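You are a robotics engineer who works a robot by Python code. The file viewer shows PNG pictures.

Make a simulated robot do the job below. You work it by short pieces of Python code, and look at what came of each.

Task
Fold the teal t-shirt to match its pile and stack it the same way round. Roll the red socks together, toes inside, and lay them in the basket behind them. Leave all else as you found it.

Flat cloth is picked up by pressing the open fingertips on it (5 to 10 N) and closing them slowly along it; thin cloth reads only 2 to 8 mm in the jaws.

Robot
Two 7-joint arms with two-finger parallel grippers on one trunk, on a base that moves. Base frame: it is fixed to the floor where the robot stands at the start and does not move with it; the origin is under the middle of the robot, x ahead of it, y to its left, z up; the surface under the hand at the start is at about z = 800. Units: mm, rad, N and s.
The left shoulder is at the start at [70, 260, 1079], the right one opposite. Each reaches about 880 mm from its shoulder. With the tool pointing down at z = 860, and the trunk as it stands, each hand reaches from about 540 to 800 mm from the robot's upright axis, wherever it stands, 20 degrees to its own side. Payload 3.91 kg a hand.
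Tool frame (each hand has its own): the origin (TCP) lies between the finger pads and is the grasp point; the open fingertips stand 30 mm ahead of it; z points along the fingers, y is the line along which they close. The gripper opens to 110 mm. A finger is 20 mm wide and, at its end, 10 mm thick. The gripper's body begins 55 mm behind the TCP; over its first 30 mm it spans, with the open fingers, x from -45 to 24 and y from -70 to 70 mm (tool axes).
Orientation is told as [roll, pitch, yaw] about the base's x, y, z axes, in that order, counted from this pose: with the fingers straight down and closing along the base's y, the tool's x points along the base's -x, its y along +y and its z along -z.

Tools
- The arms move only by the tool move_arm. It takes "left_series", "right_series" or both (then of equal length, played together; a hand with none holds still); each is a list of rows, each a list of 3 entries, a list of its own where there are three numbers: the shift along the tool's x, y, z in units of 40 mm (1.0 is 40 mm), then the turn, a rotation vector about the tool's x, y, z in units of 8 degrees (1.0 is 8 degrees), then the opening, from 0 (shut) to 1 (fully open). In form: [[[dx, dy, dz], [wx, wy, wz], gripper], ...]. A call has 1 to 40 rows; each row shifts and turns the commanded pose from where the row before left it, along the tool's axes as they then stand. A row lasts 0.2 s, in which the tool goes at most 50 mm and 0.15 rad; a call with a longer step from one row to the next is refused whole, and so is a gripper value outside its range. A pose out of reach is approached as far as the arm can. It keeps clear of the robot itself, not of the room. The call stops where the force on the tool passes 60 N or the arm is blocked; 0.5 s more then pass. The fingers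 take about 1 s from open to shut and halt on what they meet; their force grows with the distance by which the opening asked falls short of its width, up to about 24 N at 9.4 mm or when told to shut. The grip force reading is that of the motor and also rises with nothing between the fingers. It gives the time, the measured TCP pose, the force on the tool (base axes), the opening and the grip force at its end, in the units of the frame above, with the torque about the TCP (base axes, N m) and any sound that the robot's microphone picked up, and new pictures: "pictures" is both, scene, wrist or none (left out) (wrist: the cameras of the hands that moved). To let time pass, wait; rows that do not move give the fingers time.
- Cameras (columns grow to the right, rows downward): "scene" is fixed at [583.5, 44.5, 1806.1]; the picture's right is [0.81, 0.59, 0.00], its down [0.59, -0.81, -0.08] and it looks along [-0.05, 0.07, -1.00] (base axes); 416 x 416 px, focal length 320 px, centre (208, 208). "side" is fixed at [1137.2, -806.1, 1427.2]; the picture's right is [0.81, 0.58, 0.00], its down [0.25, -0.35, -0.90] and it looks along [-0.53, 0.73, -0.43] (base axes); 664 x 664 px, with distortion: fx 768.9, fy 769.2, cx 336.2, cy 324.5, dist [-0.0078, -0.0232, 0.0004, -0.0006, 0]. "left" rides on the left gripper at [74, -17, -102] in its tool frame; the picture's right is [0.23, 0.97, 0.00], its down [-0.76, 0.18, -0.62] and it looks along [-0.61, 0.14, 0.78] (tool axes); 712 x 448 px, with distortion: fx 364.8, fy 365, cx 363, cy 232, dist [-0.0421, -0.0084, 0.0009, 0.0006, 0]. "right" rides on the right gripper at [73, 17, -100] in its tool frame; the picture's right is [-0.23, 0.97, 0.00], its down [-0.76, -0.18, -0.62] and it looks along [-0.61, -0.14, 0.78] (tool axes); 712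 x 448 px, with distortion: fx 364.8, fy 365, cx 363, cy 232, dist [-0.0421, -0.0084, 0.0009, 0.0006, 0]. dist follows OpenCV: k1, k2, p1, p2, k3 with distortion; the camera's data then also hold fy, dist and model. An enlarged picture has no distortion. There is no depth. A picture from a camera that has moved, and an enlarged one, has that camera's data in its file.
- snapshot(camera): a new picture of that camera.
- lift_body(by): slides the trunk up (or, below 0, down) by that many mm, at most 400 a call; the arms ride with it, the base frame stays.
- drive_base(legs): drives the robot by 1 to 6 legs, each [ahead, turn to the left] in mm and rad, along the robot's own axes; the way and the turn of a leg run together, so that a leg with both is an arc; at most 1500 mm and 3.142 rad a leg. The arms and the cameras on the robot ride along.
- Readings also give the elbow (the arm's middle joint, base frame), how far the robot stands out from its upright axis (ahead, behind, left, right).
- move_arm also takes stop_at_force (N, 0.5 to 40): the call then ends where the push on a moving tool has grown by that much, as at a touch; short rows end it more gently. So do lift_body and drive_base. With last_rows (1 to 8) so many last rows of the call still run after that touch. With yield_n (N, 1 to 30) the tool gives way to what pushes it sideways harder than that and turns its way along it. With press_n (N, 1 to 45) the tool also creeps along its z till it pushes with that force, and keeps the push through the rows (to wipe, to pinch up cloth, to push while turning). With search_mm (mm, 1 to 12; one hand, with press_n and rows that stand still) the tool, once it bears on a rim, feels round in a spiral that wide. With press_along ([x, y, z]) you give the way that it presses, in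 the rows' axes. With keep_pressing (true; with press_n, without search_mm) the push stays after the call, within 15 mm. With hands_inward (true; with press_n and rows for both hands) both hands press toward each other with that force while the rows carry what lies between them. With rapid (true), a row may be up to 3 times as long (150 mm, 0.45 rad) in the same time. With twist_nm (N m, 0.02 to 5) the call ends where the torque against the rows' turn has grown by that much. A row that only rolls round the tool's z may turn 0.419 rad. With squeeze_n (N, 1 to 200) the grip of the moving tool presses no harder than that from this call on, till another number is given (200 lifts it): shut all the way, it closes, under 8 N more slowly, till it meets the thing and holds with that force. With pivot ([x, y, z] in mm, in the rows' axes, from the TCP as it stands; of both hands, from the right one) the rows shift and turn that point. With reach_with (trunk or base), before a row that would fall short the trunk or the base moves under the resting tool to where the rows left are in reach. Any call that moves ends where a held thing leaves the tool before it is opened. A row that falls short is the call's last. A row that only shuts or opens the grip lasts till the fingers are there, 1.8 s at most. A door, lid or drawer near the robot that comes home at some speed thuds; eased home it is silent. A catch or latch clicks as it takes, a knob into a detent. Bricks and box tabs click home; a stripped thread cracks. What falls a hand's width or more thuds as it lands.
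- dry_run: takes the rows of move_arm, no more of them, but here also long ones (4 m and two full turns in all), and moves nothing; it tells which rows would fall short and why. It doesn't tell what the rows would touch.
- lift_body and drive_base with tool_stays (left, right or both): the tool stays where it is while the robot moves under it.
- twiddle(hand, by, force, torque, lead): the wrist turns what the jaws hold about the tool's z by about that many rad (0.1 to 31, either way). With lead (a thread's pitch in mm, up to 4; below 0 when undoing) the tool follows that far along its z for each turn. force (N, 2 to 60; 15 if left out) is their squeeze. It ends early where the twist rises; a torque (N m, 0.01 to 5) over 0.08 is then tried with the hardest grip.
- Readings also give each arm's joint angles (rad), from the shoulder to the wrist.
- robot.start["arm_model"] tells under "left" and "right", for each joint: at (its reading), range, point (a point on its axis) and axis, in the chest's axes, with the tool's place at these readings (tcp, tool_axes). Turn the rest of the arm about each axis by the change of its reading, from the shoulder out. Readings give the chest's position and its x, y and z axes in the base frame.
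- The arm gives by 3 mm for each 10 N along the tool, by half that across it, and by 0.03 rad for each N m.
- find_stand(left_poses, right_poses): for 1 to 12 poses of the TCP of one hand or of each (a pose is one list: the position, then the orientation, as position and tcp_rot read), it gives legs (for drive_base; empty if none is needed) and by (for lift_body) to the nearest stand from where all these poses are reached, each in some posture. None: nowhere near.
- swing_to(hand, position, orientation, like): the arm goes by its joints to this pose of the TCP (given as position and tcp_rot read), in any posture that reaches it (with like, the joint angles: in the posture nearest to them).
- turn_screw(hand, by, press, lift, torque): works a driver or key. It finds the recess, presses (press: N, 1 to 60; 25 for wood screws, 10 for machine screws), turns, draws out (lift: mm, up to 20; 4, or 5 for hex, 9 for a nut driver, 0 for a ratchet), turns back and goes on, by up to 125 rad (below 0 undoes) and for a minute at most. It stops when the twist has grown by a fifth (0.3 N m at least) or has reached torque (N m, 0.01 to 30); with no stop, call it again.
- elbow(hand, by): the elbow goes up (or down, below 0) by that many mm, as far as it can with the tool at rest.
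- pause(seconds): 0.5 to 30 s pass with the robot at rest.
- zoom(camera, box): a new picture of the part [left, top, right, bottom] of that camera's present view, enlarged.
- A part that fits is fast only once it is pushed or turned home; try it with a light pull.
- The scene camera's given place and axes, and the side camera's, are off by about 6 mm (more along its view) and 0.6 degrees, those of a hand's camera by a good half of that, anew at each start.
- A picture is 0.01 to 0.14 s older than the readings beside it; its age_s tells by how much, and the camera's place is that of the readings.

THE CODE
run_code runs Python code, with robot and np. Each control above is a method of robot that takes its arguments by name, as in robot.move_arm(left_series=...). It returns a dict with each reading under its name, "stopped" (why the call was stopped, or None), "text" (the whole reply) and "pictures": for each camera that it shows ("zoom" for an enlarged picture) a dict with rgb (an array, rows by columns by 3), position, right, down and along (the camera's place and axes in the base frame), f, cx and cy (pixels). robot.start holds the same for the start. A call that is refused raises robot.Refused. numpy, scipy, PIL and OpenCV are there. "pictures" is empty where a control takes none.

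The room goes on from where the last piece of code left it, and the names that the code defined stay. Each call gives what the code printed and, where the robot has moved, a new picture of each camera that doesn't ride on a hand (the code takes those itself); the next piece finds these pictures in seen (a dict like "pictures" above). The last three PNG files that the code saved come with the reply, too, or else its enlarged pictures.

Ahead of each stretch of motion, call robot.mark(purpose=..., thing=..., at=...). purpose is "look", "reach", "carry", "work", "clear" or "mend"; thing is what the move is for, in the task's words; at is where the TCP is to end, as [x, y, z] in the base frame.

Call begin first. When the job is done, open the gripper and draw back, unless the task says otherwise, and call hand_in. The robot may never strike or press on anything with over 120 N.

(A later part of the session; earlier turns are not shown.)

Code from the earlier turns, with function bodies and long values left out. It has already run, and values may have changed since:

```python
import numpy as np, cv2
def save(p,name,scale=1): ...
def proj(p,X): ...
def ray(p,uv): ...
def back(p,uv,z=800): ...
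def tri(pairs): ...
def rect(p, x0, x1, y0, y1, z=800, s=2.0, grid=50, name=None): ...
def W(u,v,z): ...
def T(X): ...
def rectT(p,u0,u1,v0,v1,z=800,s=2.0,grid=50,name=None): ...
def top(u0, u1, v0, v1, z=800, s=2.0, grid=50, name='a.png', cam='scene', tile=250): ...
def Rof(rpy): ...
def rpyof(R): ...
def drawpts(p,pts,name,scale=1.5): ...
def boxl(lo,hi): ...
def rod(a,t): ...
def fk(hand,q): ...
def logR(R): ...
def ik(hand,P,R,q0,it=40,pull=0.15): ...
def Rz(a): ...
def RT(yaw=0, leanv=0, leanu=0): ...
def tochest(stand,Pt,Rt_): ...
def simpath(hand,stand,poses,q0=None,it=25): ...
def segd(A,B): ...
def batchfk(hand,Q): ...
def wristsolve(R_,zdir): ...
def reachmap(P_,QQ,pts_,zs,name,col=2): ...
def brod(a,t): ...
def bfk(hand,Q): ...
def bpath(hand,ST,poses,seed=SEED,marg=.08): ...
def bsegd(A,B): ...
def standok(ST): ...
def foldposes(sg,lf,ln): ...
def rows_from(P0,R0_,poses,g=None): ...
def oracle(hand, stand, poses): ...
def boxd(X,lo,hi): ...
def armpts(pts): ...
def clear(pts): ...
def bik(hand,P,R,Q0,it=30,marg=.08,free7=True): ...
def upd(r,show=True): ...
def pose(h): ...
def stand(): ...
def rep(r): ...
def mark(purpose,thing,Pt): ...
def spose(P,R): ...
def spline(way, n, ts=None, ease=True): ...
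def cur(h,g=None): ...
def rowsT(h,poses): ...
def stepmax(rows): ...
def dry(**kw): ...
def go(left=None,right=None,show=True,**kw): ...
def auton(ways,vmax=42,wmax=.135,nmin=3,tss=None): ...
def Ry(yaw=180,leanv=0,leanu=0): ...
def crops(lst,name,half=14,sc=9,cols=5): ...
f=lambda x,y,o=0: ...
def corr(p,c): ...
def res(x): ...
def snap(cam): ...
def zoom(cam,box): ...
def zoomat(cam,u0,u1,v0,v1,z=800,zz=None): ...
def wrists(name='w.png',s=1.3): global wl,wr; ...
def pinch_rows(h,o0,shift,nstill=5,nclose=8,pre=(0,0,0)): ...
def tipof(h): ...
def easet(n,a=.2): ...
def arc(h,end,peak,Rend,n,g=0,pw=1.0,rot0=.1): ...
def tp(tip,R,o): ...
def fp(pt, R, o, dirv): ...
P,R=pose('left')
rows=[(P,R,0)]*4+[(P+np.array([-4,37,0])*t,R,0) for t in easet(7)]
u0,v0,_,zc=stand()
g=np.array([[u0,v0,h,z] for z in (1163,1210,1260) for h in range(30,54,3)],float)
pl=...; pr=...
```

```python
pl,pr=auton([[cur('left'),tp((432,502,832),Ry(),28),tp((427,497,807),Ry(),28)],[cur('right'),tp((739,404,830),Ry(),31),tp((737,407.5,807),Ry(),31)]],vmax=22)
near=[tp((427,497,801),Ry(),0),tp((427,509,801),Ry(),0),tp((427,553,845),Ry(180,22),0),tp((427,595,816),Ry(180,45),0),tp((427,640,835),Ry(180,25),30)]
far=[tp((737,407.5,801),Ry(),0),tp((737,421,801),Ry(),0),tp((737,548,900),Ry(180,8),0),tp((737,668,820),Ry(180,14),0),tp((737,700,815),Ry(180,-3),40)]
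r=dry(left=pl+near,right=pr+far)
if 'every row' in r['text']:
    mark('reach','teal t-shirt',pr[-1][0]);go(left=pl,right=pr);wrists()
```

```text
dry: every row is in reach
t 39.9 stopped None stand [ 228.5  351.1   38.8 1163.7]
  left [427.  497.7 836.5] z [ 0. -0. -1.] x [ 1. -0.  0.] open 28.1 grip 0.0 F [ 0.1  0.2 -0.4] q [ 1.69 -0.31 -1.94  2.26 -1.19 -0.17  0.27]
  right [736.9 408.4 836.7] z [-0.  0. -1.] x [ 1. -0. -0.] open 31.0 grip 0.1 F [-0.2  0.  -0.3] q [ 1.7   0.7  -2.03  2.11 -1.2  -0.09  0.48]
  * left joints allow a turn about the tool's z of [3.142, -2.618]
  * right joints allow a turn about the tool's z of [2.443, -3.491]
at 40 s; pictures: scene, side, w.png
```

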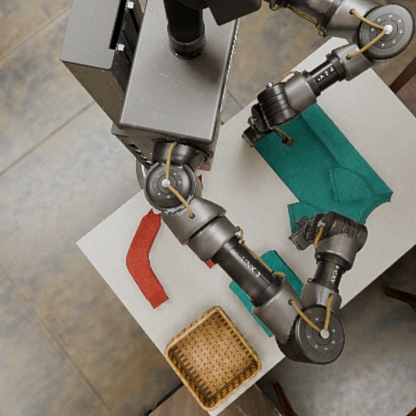

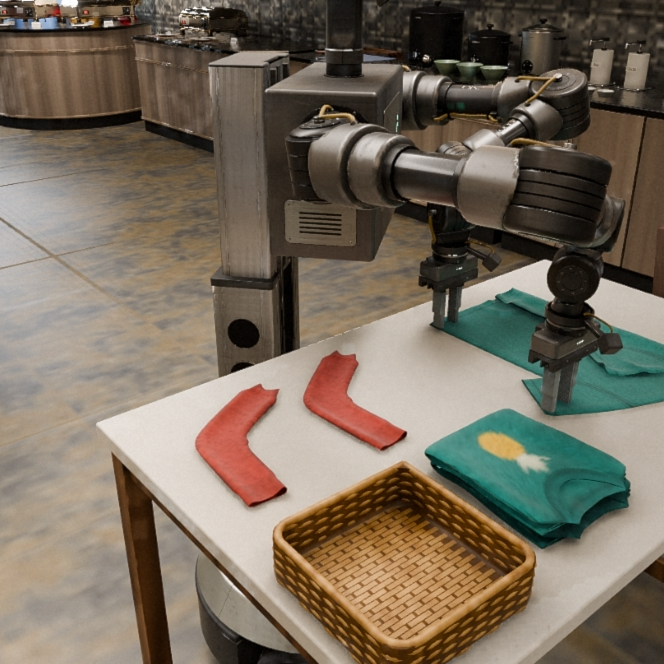

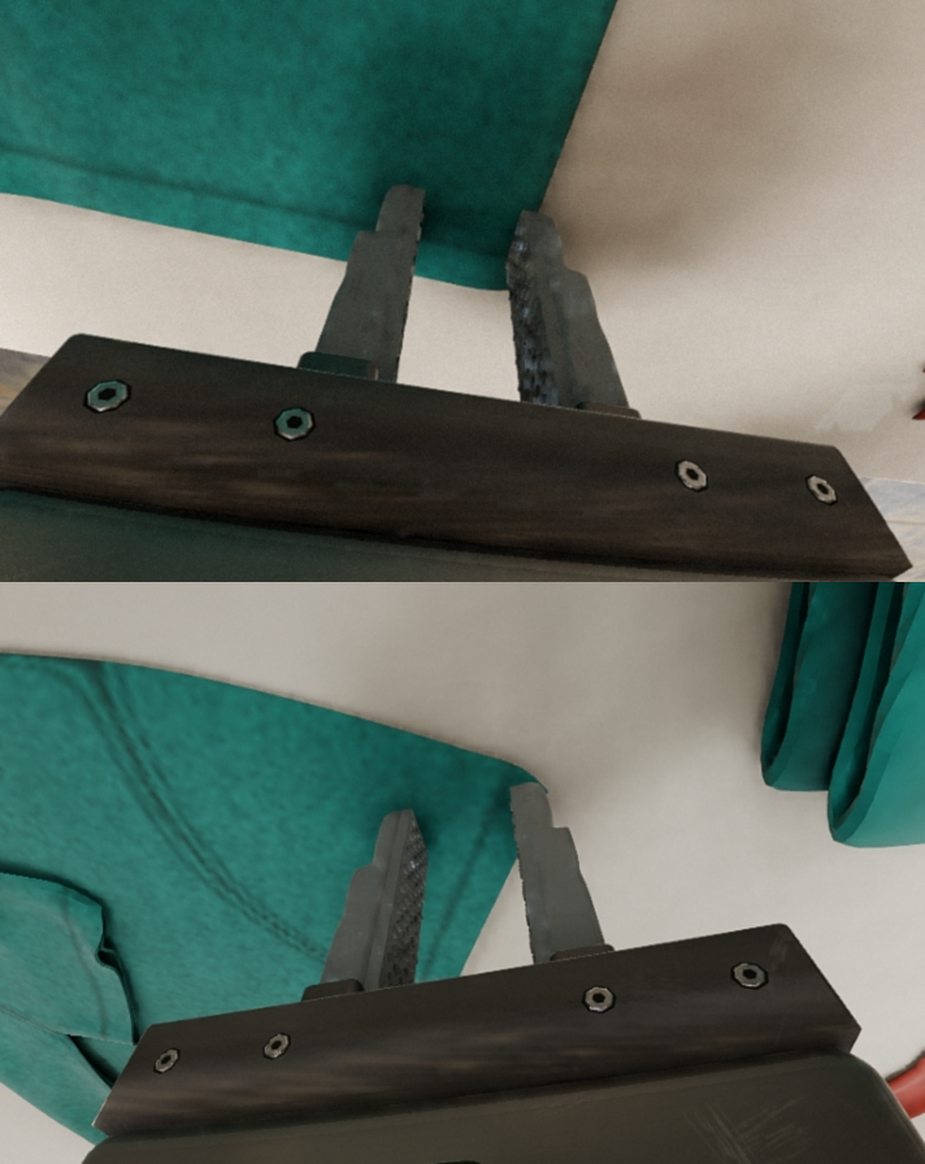

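```python
mark('work','teal t-shirt',(737,421,832))
r=go(left=pinch_rows('left',28,(0,13,0),nstill=4,nclose=5),right=pinch_rows('right',31,(0,14.5,0),nstill=4,nclose=5),press_n=7)
wrists();top(350,900,350,850,z=803,s=2,name='a.png')
```

```text
t 42.5 stopped None stand [ 228.6  351.    38.8 1163.7]
  left [426.5 508.7 832.2] z [ 0.   -0.01 -1.  ] x [ 1. -0.  0.] open 3.0 grip 23.9 F [ 0.5 -1.5  8.1] q [ 1.67 -0.27 -1.95  2.27 -1.18 -0.18  0.23]
  right [736.3 422.1 832.1] z [ 0.   -0.01 -1.  ] x [ 1. -0.  0.] open 0.0 grip 13.9 F [ 0.1 -1.5  5.7] q [ 1.69  0.66 -2.02  2.07 -1.2  -0.09  0.48]
  * left joints allow a turn about the tool's z of [3.142, -2.793]
  * right joints allow a turn about the tool's z of [2.443, -3.491]
at 43 s; pictures: scene, side, w.png, a.png
```

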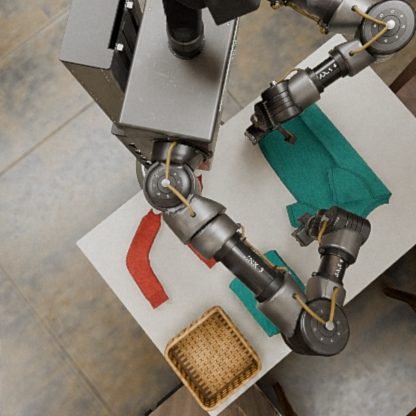

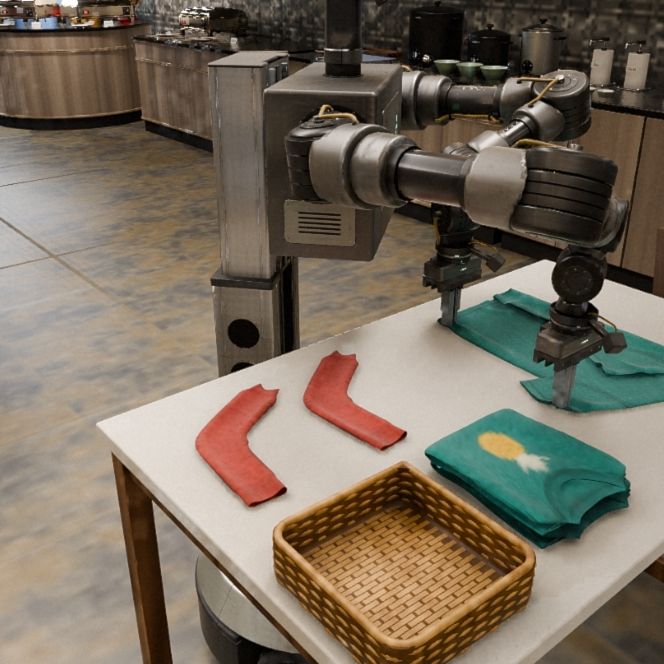

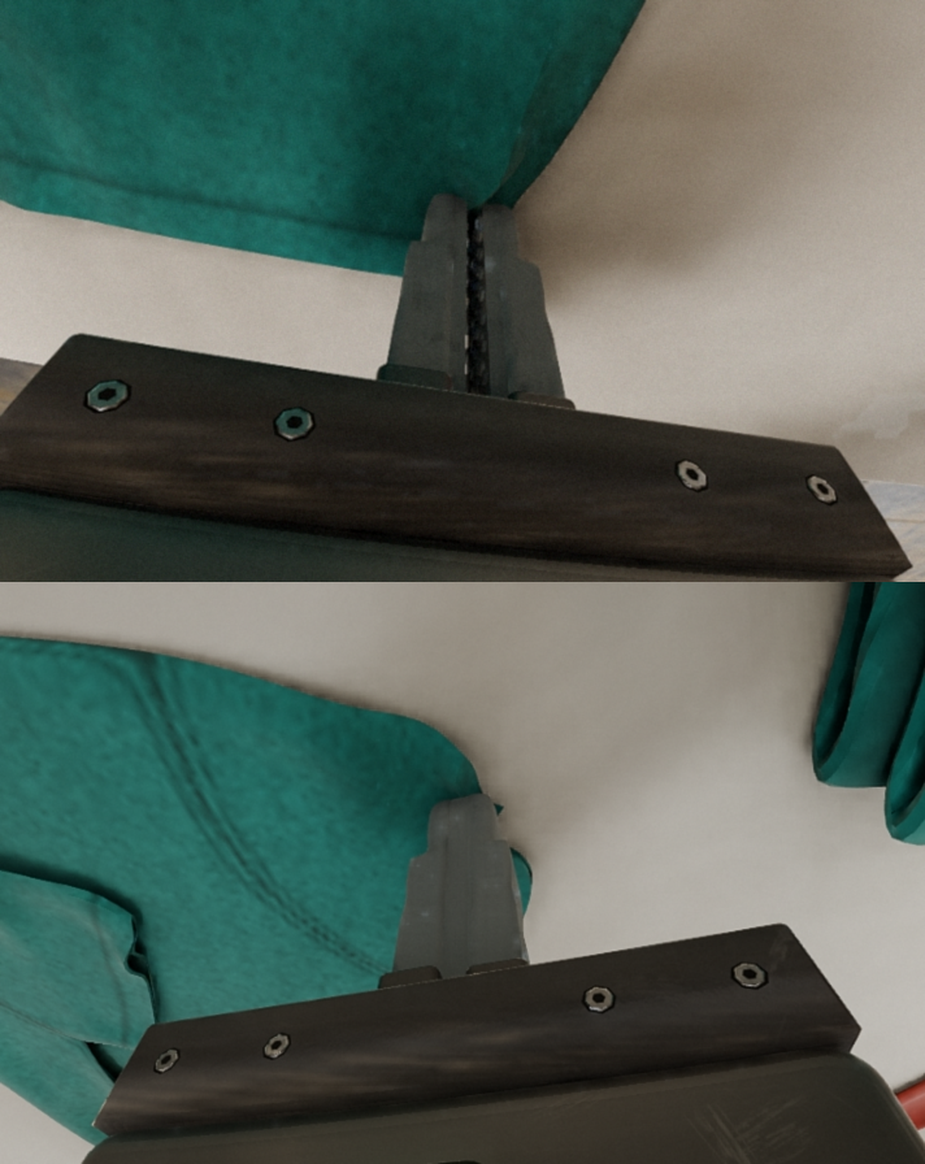

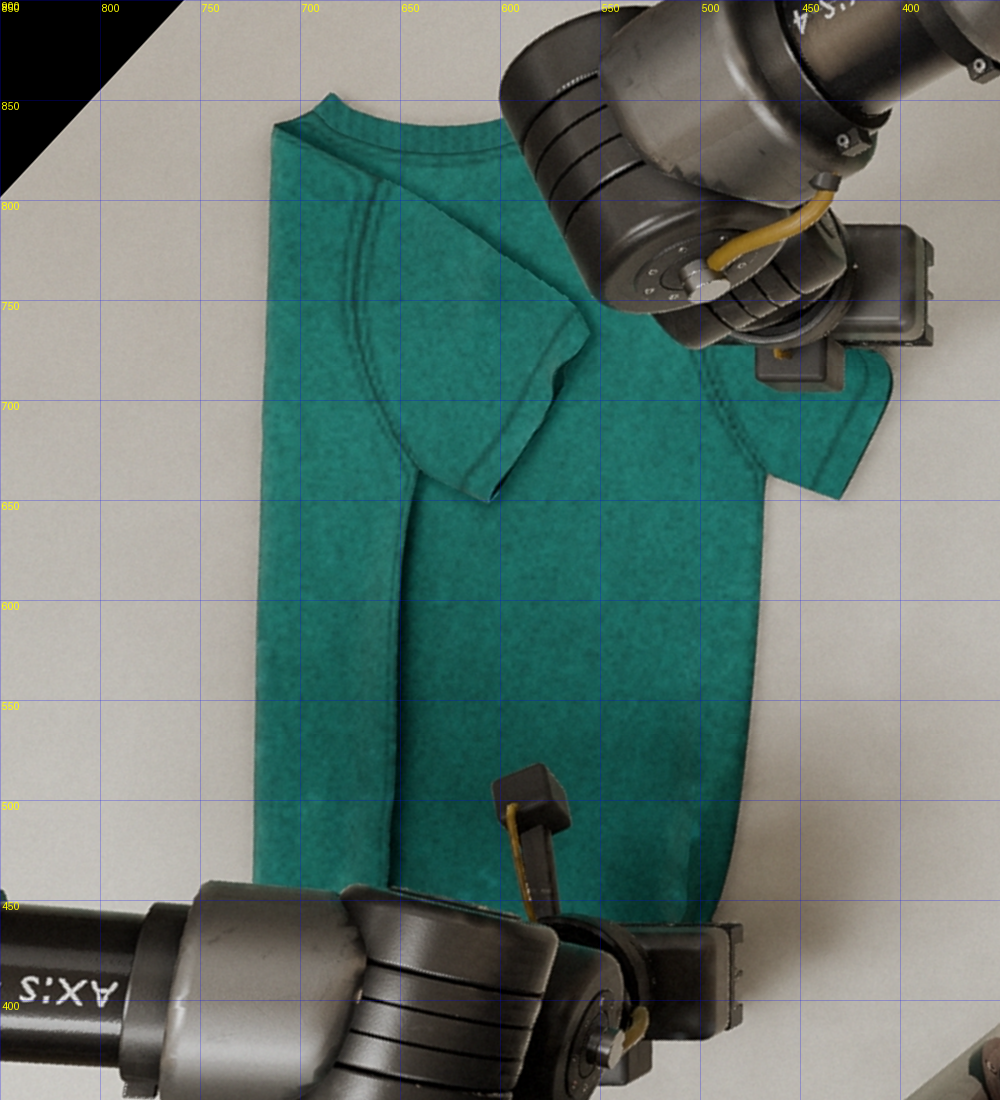

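```python
save(zoom('side',[510,350,620,440]),'a.png',1.4)
save(zoom('right',[290,90,450,260]),'b.png',1.4)
save(zoom('side',[420,280,490,350]),'c.png',1.2)
```

```text
at 43 s; pictures: a.png, b.png, c.png
```

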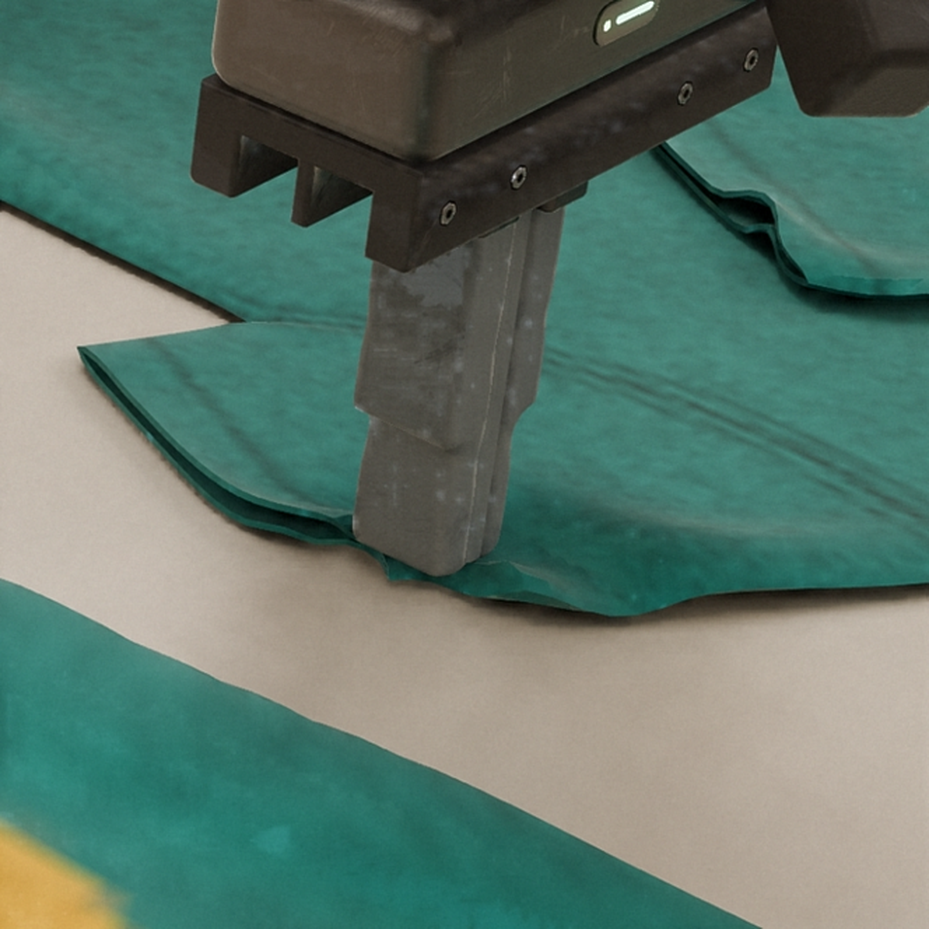

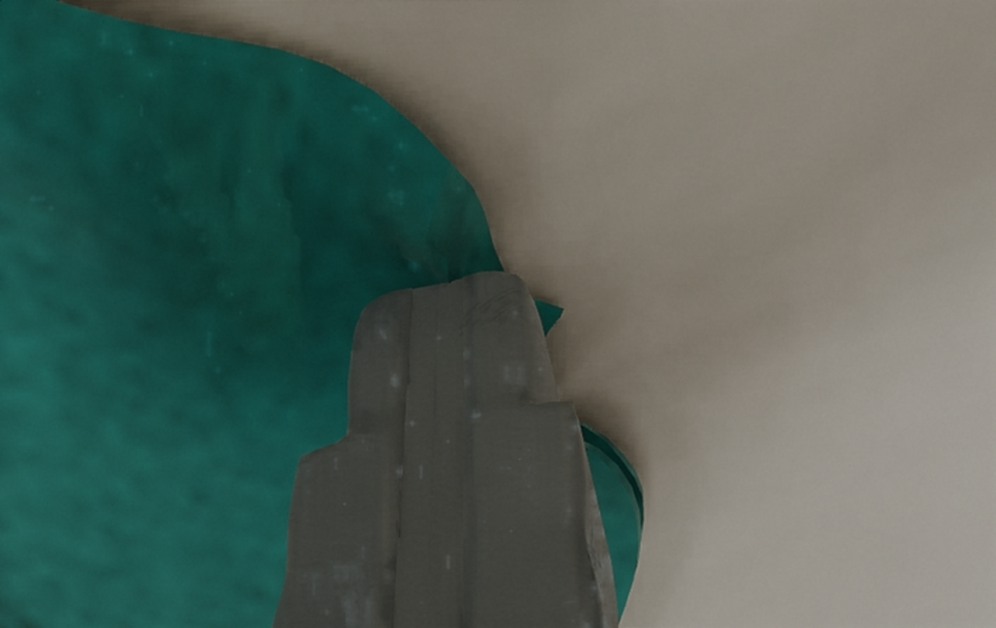

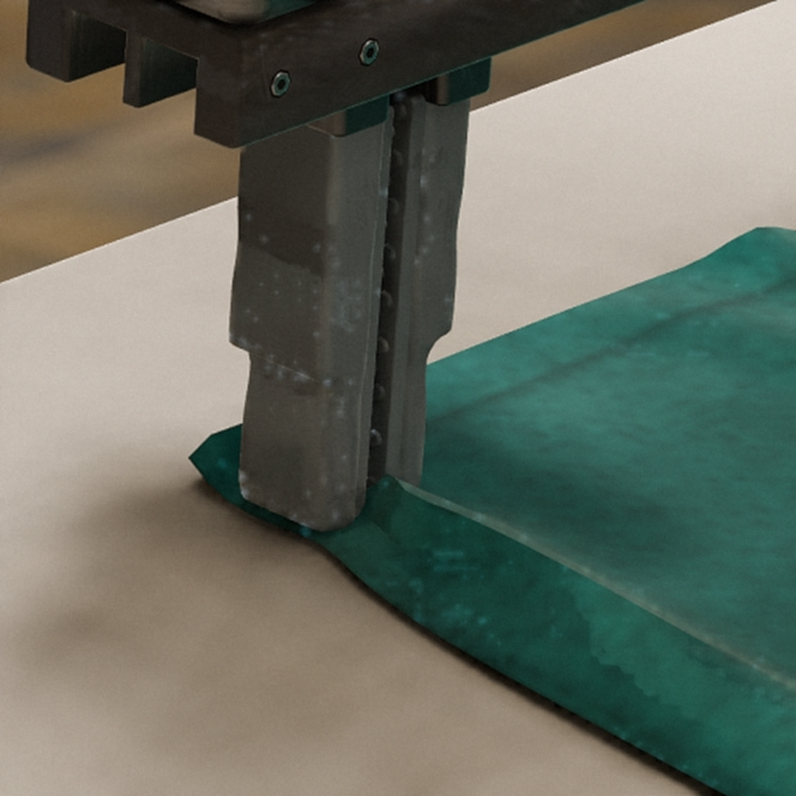

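```python
mark('mend','teal t-shirt',(738,414,840))
go(right=spline([cur('right'),tp((737,421,811),Ry(),0),tp((738,414,813),Ry(),40)],5,ts=[0,1,2.2]));wr=snap('right')
save(zoom('side',[510,350,620,440]),'a.png',1.2)
rectT(wr,660,810,340,500,z=802,s=5,grid=10,name='b.png')
```

```text
t 43.8 stopped None stand [ 228.5  351.1   38.8 1163.7]
  left [426.6 508.8 832.2] z [-0.   -0.01 -1.  ] x [ 1. -0.  0.] open 3.0 grip 23.5 F [-0.3 -1.5  8.5] q [ 1.67 -0.27 -1.95  2.27 -1.18 -0.18  0.23]
  right [738.4 413.9 840.6] z [-0.    0.01 -1.  ] x [ 1.    0.01 -0.  ] open 39.9 grip 0.0 F [-0.   0.1 -0.2] q [ 1.71  0.7  -2.01  2.1  -1.2  -0.09  0.47]
  * right joints allow a turn about the tool's z of [2.443, -3.491]
at 44 s; pictures: scene, side, a.png, b.png
```

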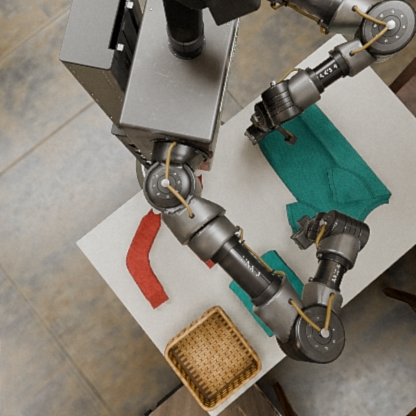

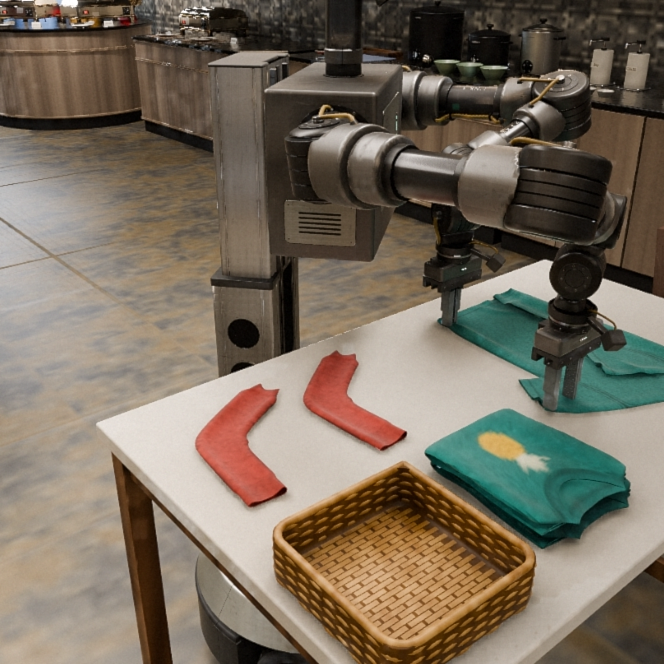

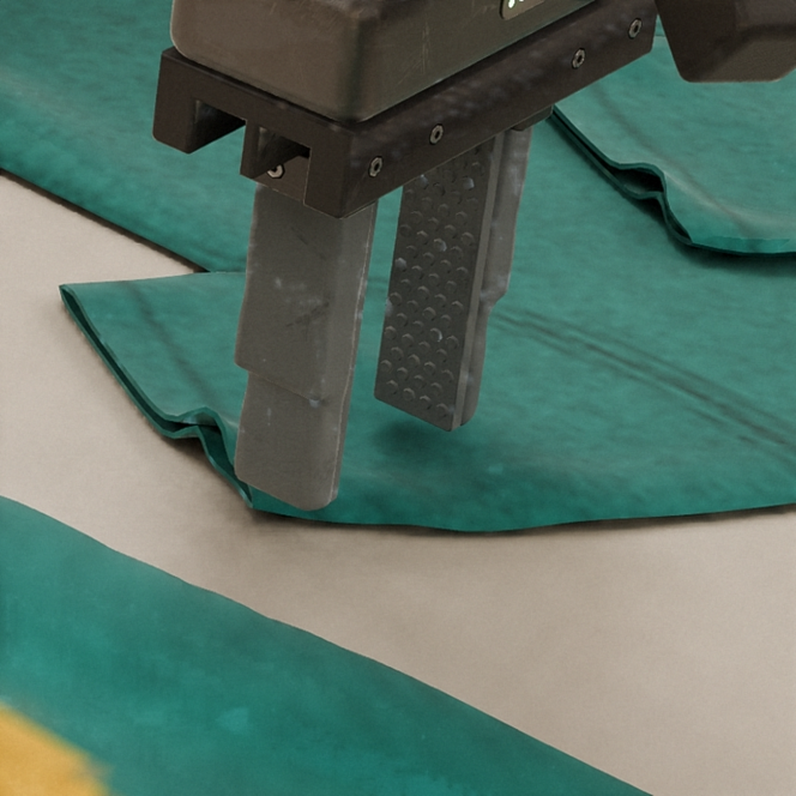

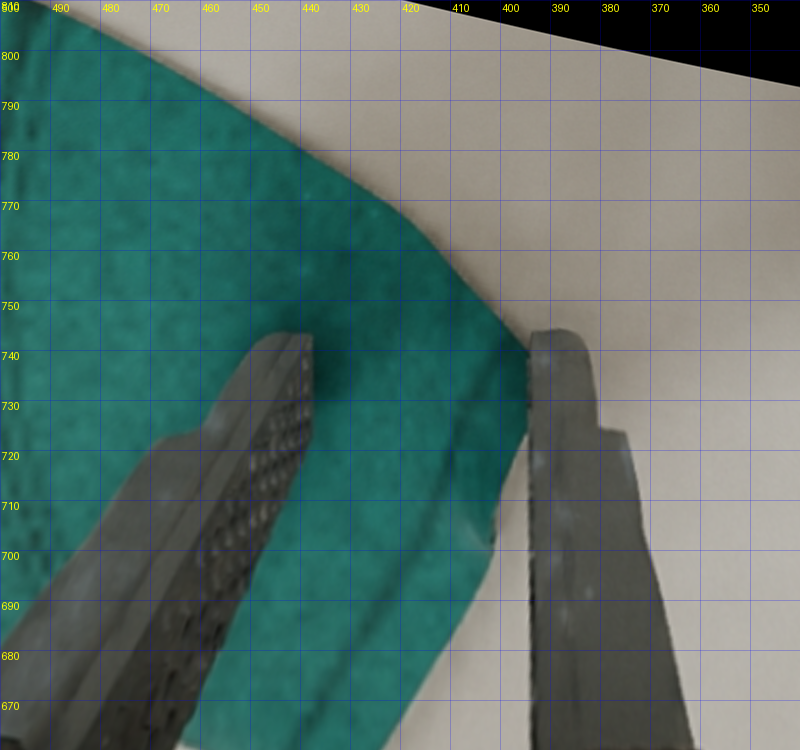

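```python
mark('mend','teal t-shirt',(733,440,832))
go(right=spline([cur('right'),tp((734,423,807),Ry(),40)],2,ease=False),show=False)
r=go(right=pinch_rows('right',40,(0,18,0),nstill=4,nclose=7),press_n=7)
save(zoom('side',[510,350,620,440]),'b.png',1.2);top(350,900,350,850,z=803,s=2,name='a.png');wrists()
```

```text
t 47.5 stopped None stand [ 228.5  351.1   38.8 1163.7]
  left [426.5 508.8 832.2] z [ 0.   -0.01 -1.  ] x [ 1. -0.  0.] open 3.0 grip 24.0 F [ 0.5 -1.3  8. ] q [ 1.67 -0.27 -1.95  2.27 -1.18 -0.18  0.23]
  right [733.4 440.8 831.9] z [ 0.   -0.01 -1.  ] x [ 1. -0.  0.] open 3.6 grip 24.3 F [-0.2 -2.   7.8] q [ 1.68  0.61 -2.    2.03 -1.21 -0.08  0.5 ]
  * right joints allow a turn about the tool's z of [2.443, -3.491]
at 48 s; pictures: scene, side, b.png, a.png, w.png
```

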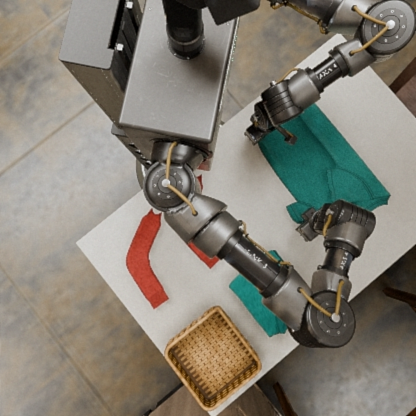

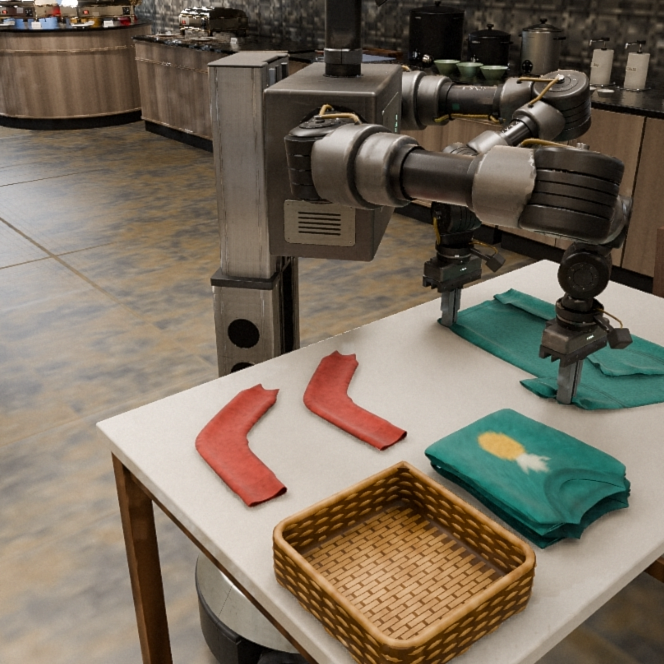

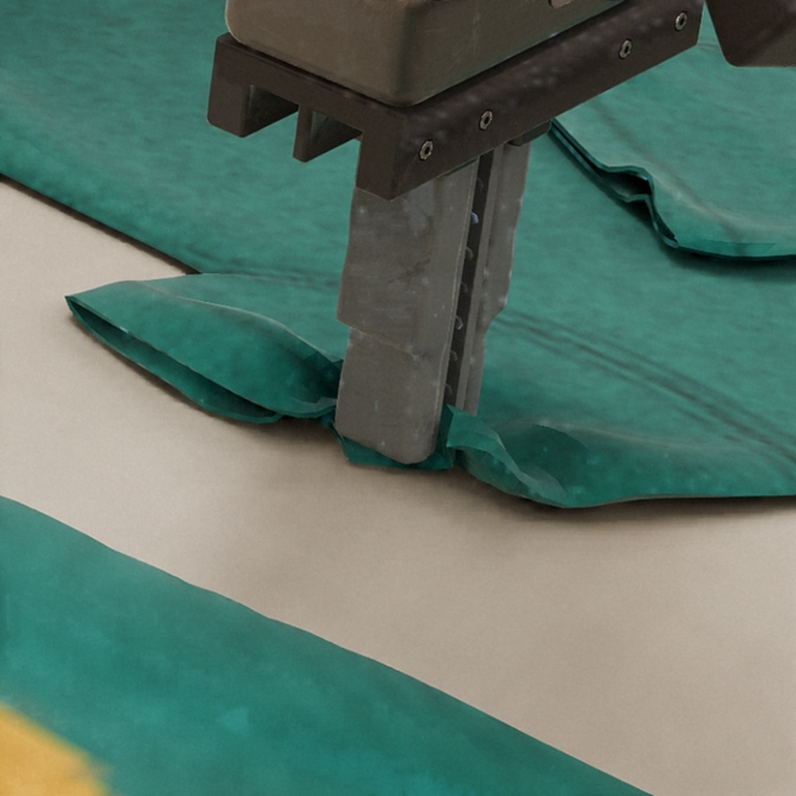

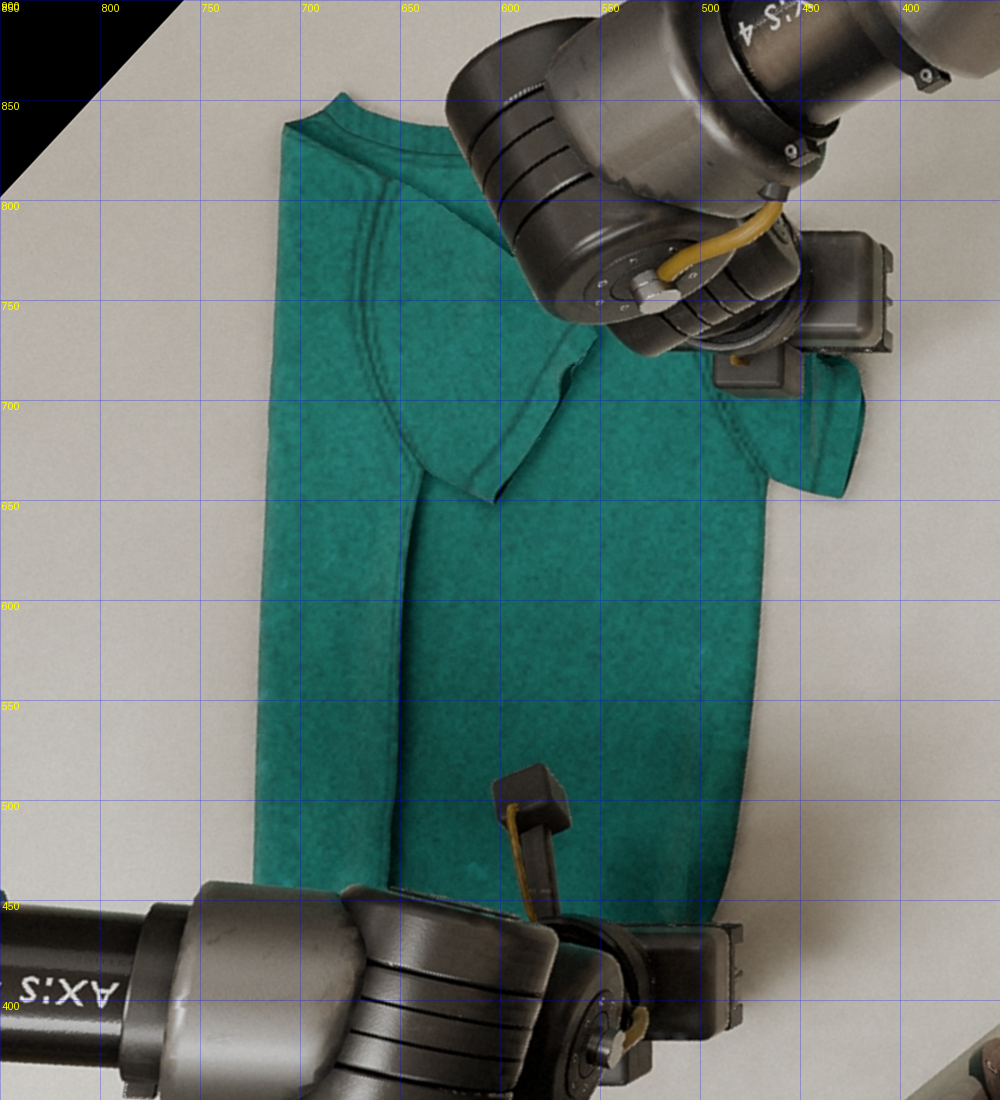

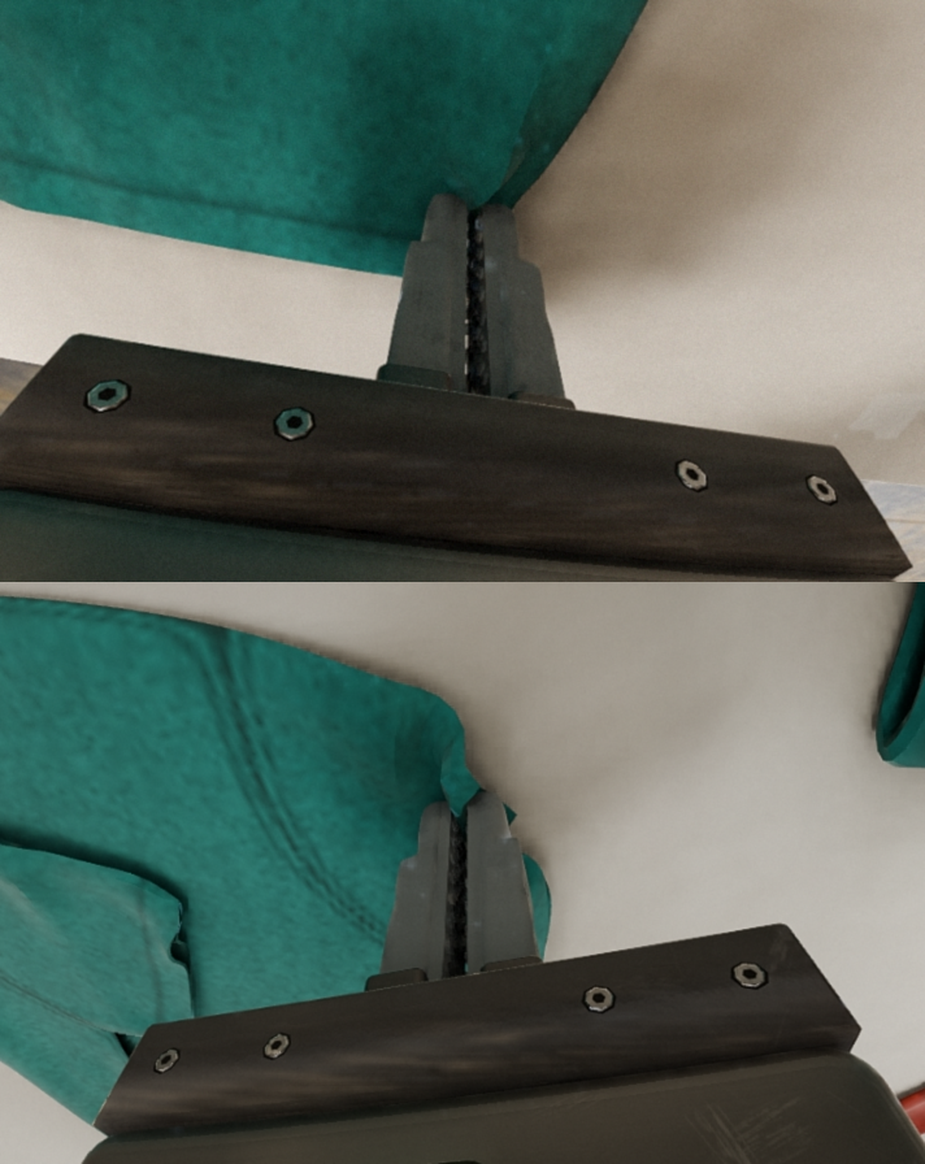

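```python
n=16
for lf in (26,22,18,14):
    pl=arc('left',(429,585,817),836,Ry(180,50),n);pr=arc('right',(740,622,822),880,Ry(180,lf),n)
    r=dry(left=pl,right=pr)
    if 'every row' in r['text']:break
print(lf,stepmax(rowsT('left',pl)),stepmax(rowsT('right',pr)))
if 'every row' in r['text']:
    mark('work','teal t-shirt',pr[-1][0]);go(left=pl,right=pr);wrists()
    save(zoom('side',[450,230,664,420]),'b.png',1.4);top(350,900,400,800,z=805,s=2,name='a.png')
```

```text
dry: right hand would fall short: row 15 (row 15: joint 3, 5 at its end (1 is at the shoulder); short by 10.0 mm and 0.017 rad; another posture of the arm reaches the last pose; with reach_with the robot looks for a place from which the rows are in reach)
dry: every row is in reach
22 (np.float64(11.2), np.float64(0.073)) (np.float64(22.7), np.float64(0.032))
t 51.1 stopped None stand [ 228.6  351.    38.8 1163. ]
  left [428.7 610.2 833.7] z [ 0.   -0.76 -0.65] x [1. 0. 0.] open 2.6 grip 22.7 F [1.1 0.1 0.2] q [ 1.36  0.62 -1.84  2.07 -0.72  0.31 -0.82]
  right [741.  634.7 847.6] z [ 0.   -0.37 -0.93] x [ 1.    0.01 -0.  ] open 3.6 grip 24.1 F [-0.   0.1 -0.3] q [ 1.69 -0.28 -2.52  0.84 -1.3   0.8   0.11]
  * left joints allow a turn about the tool's z of [2.269, -3.84]
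  * right joints allow a turn about the tool's z of [2.967, -3.142]
at 54 s; pictures: scene, side, w.png, b.png, a.png
```

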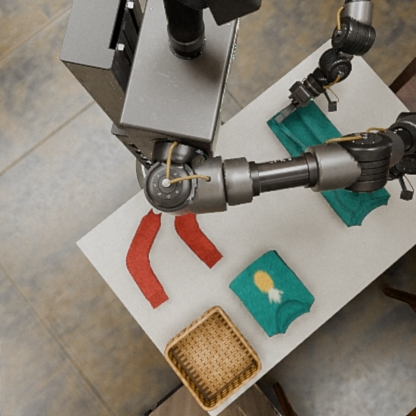

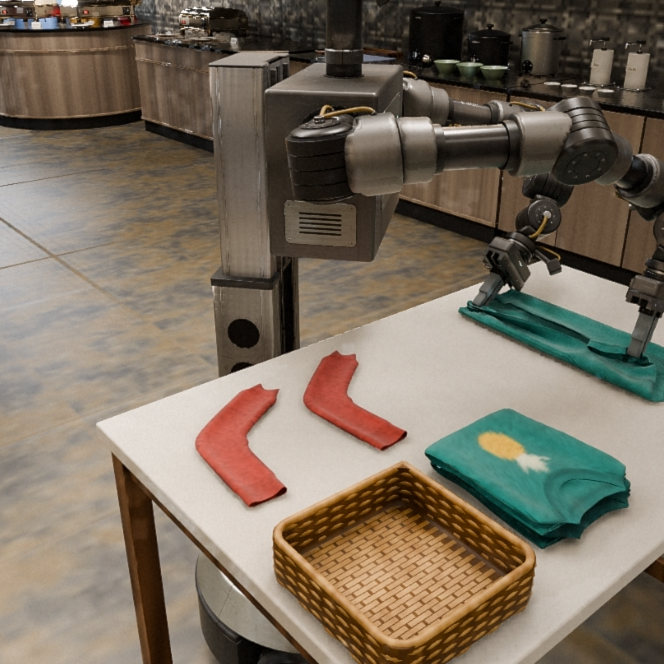

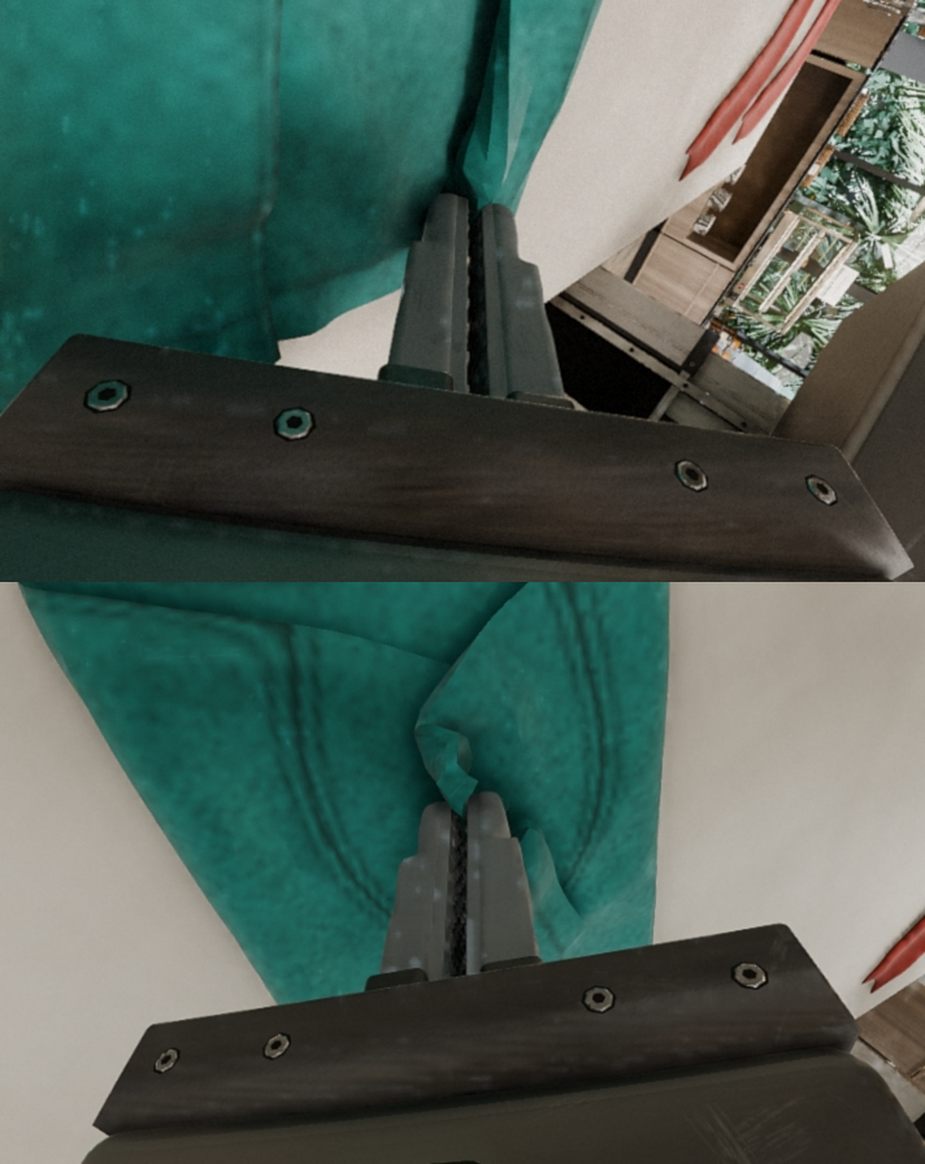

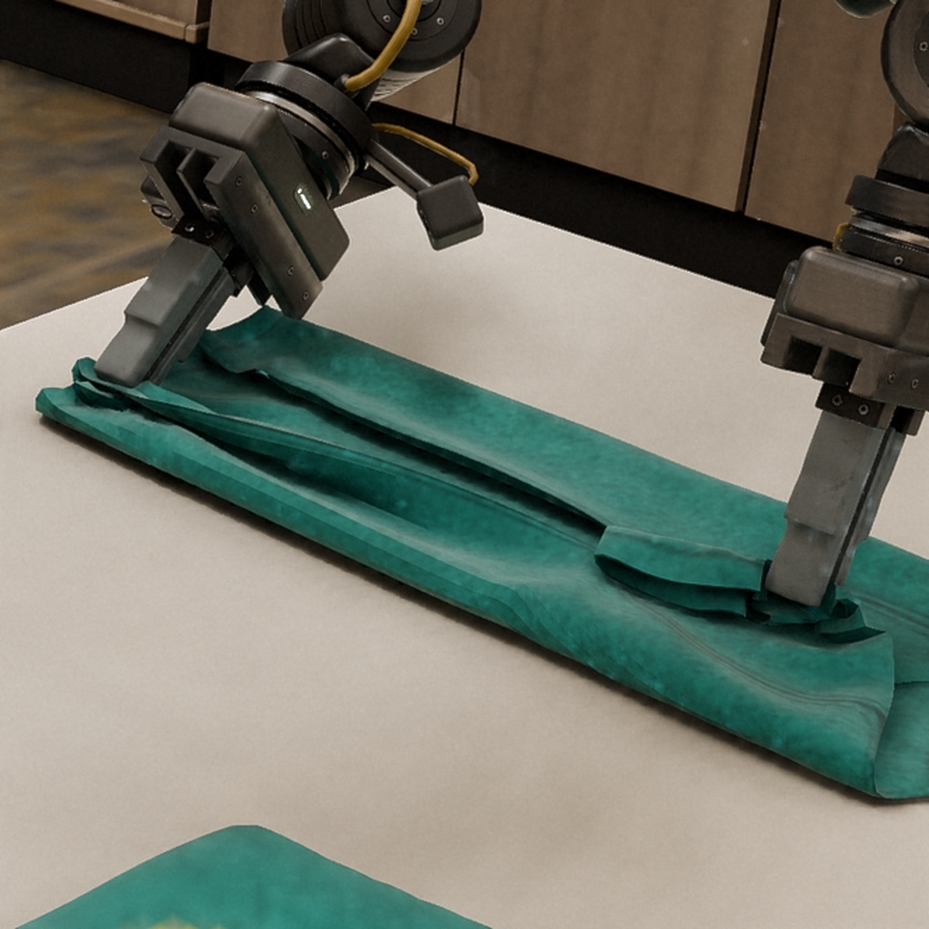

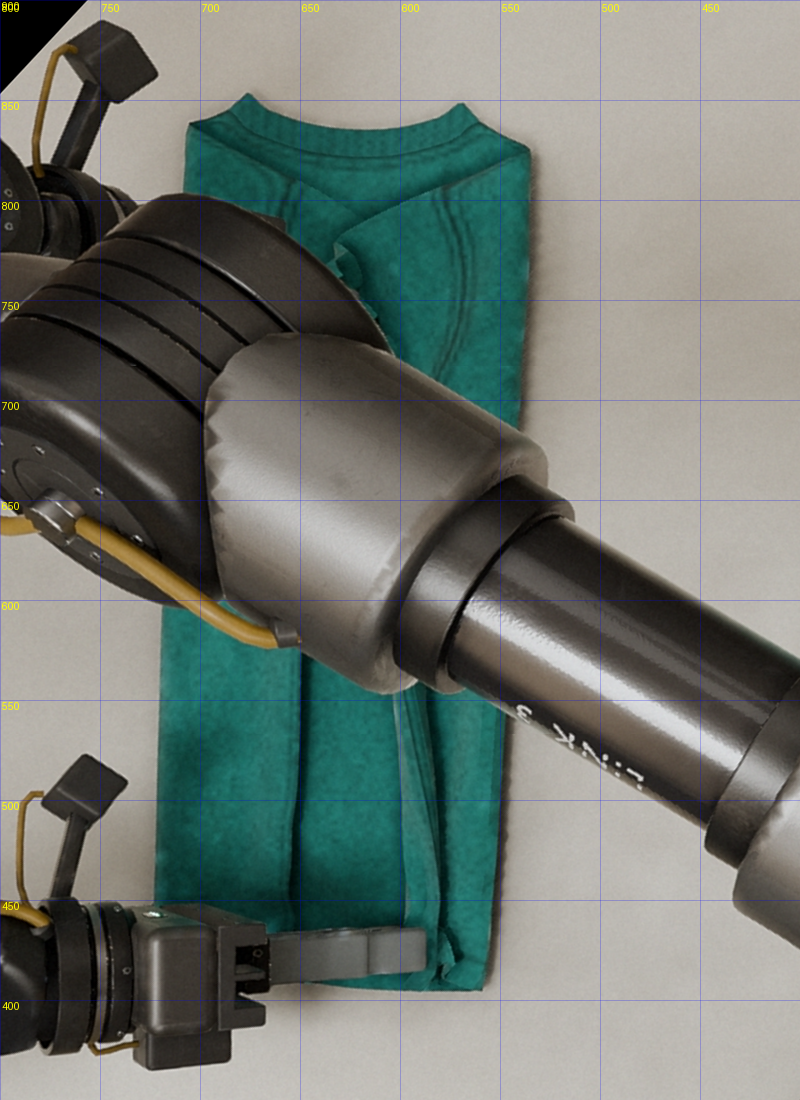

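```python
pl=spline([cur('left'),tp((429,597,826),Ry(180,38),26)],4,ease=False)
pr=spline([cur('right'),tp((741,632,823),Ry(180,10),32)],4,ease=False)
mark('clear','teal t-shirt',pr[-1][0]);go(left=pl,right=pr);wrists()
save(zoom('side',[450,230,664,420]),'b.png',1.4)
```

```text
t 55.1 stopped None stand [ 228.6  351.    38.8 1162.9]
  left [429.7 615.5 849.5] z [-0.   -0.62 -0.79] x [ 1.  0. -0.] open 26.4 grip 0.1 F [ 1.   0.  -0.1] q [ 1.47  0.56 -1.84  2.17 -0.83  0.17 -0.67]
  right [741.2 636.8 852.5] z [-0.   -0.17 -0.98] x [ 1. -0. -0.] open 31.4 grip 0.1 F [ 0.   0.  -0.3] q [ 1.75 -0.05 -2.23  1.17 -1.19  0.47  0.31]
  * left joints allow a turn about the tool's z of [2.269, -3.665]
  * right joints allow a turn about the tool's z of [2.793, -3.491]
at 55 s; pictures: scene, side, w.png, b.png
```

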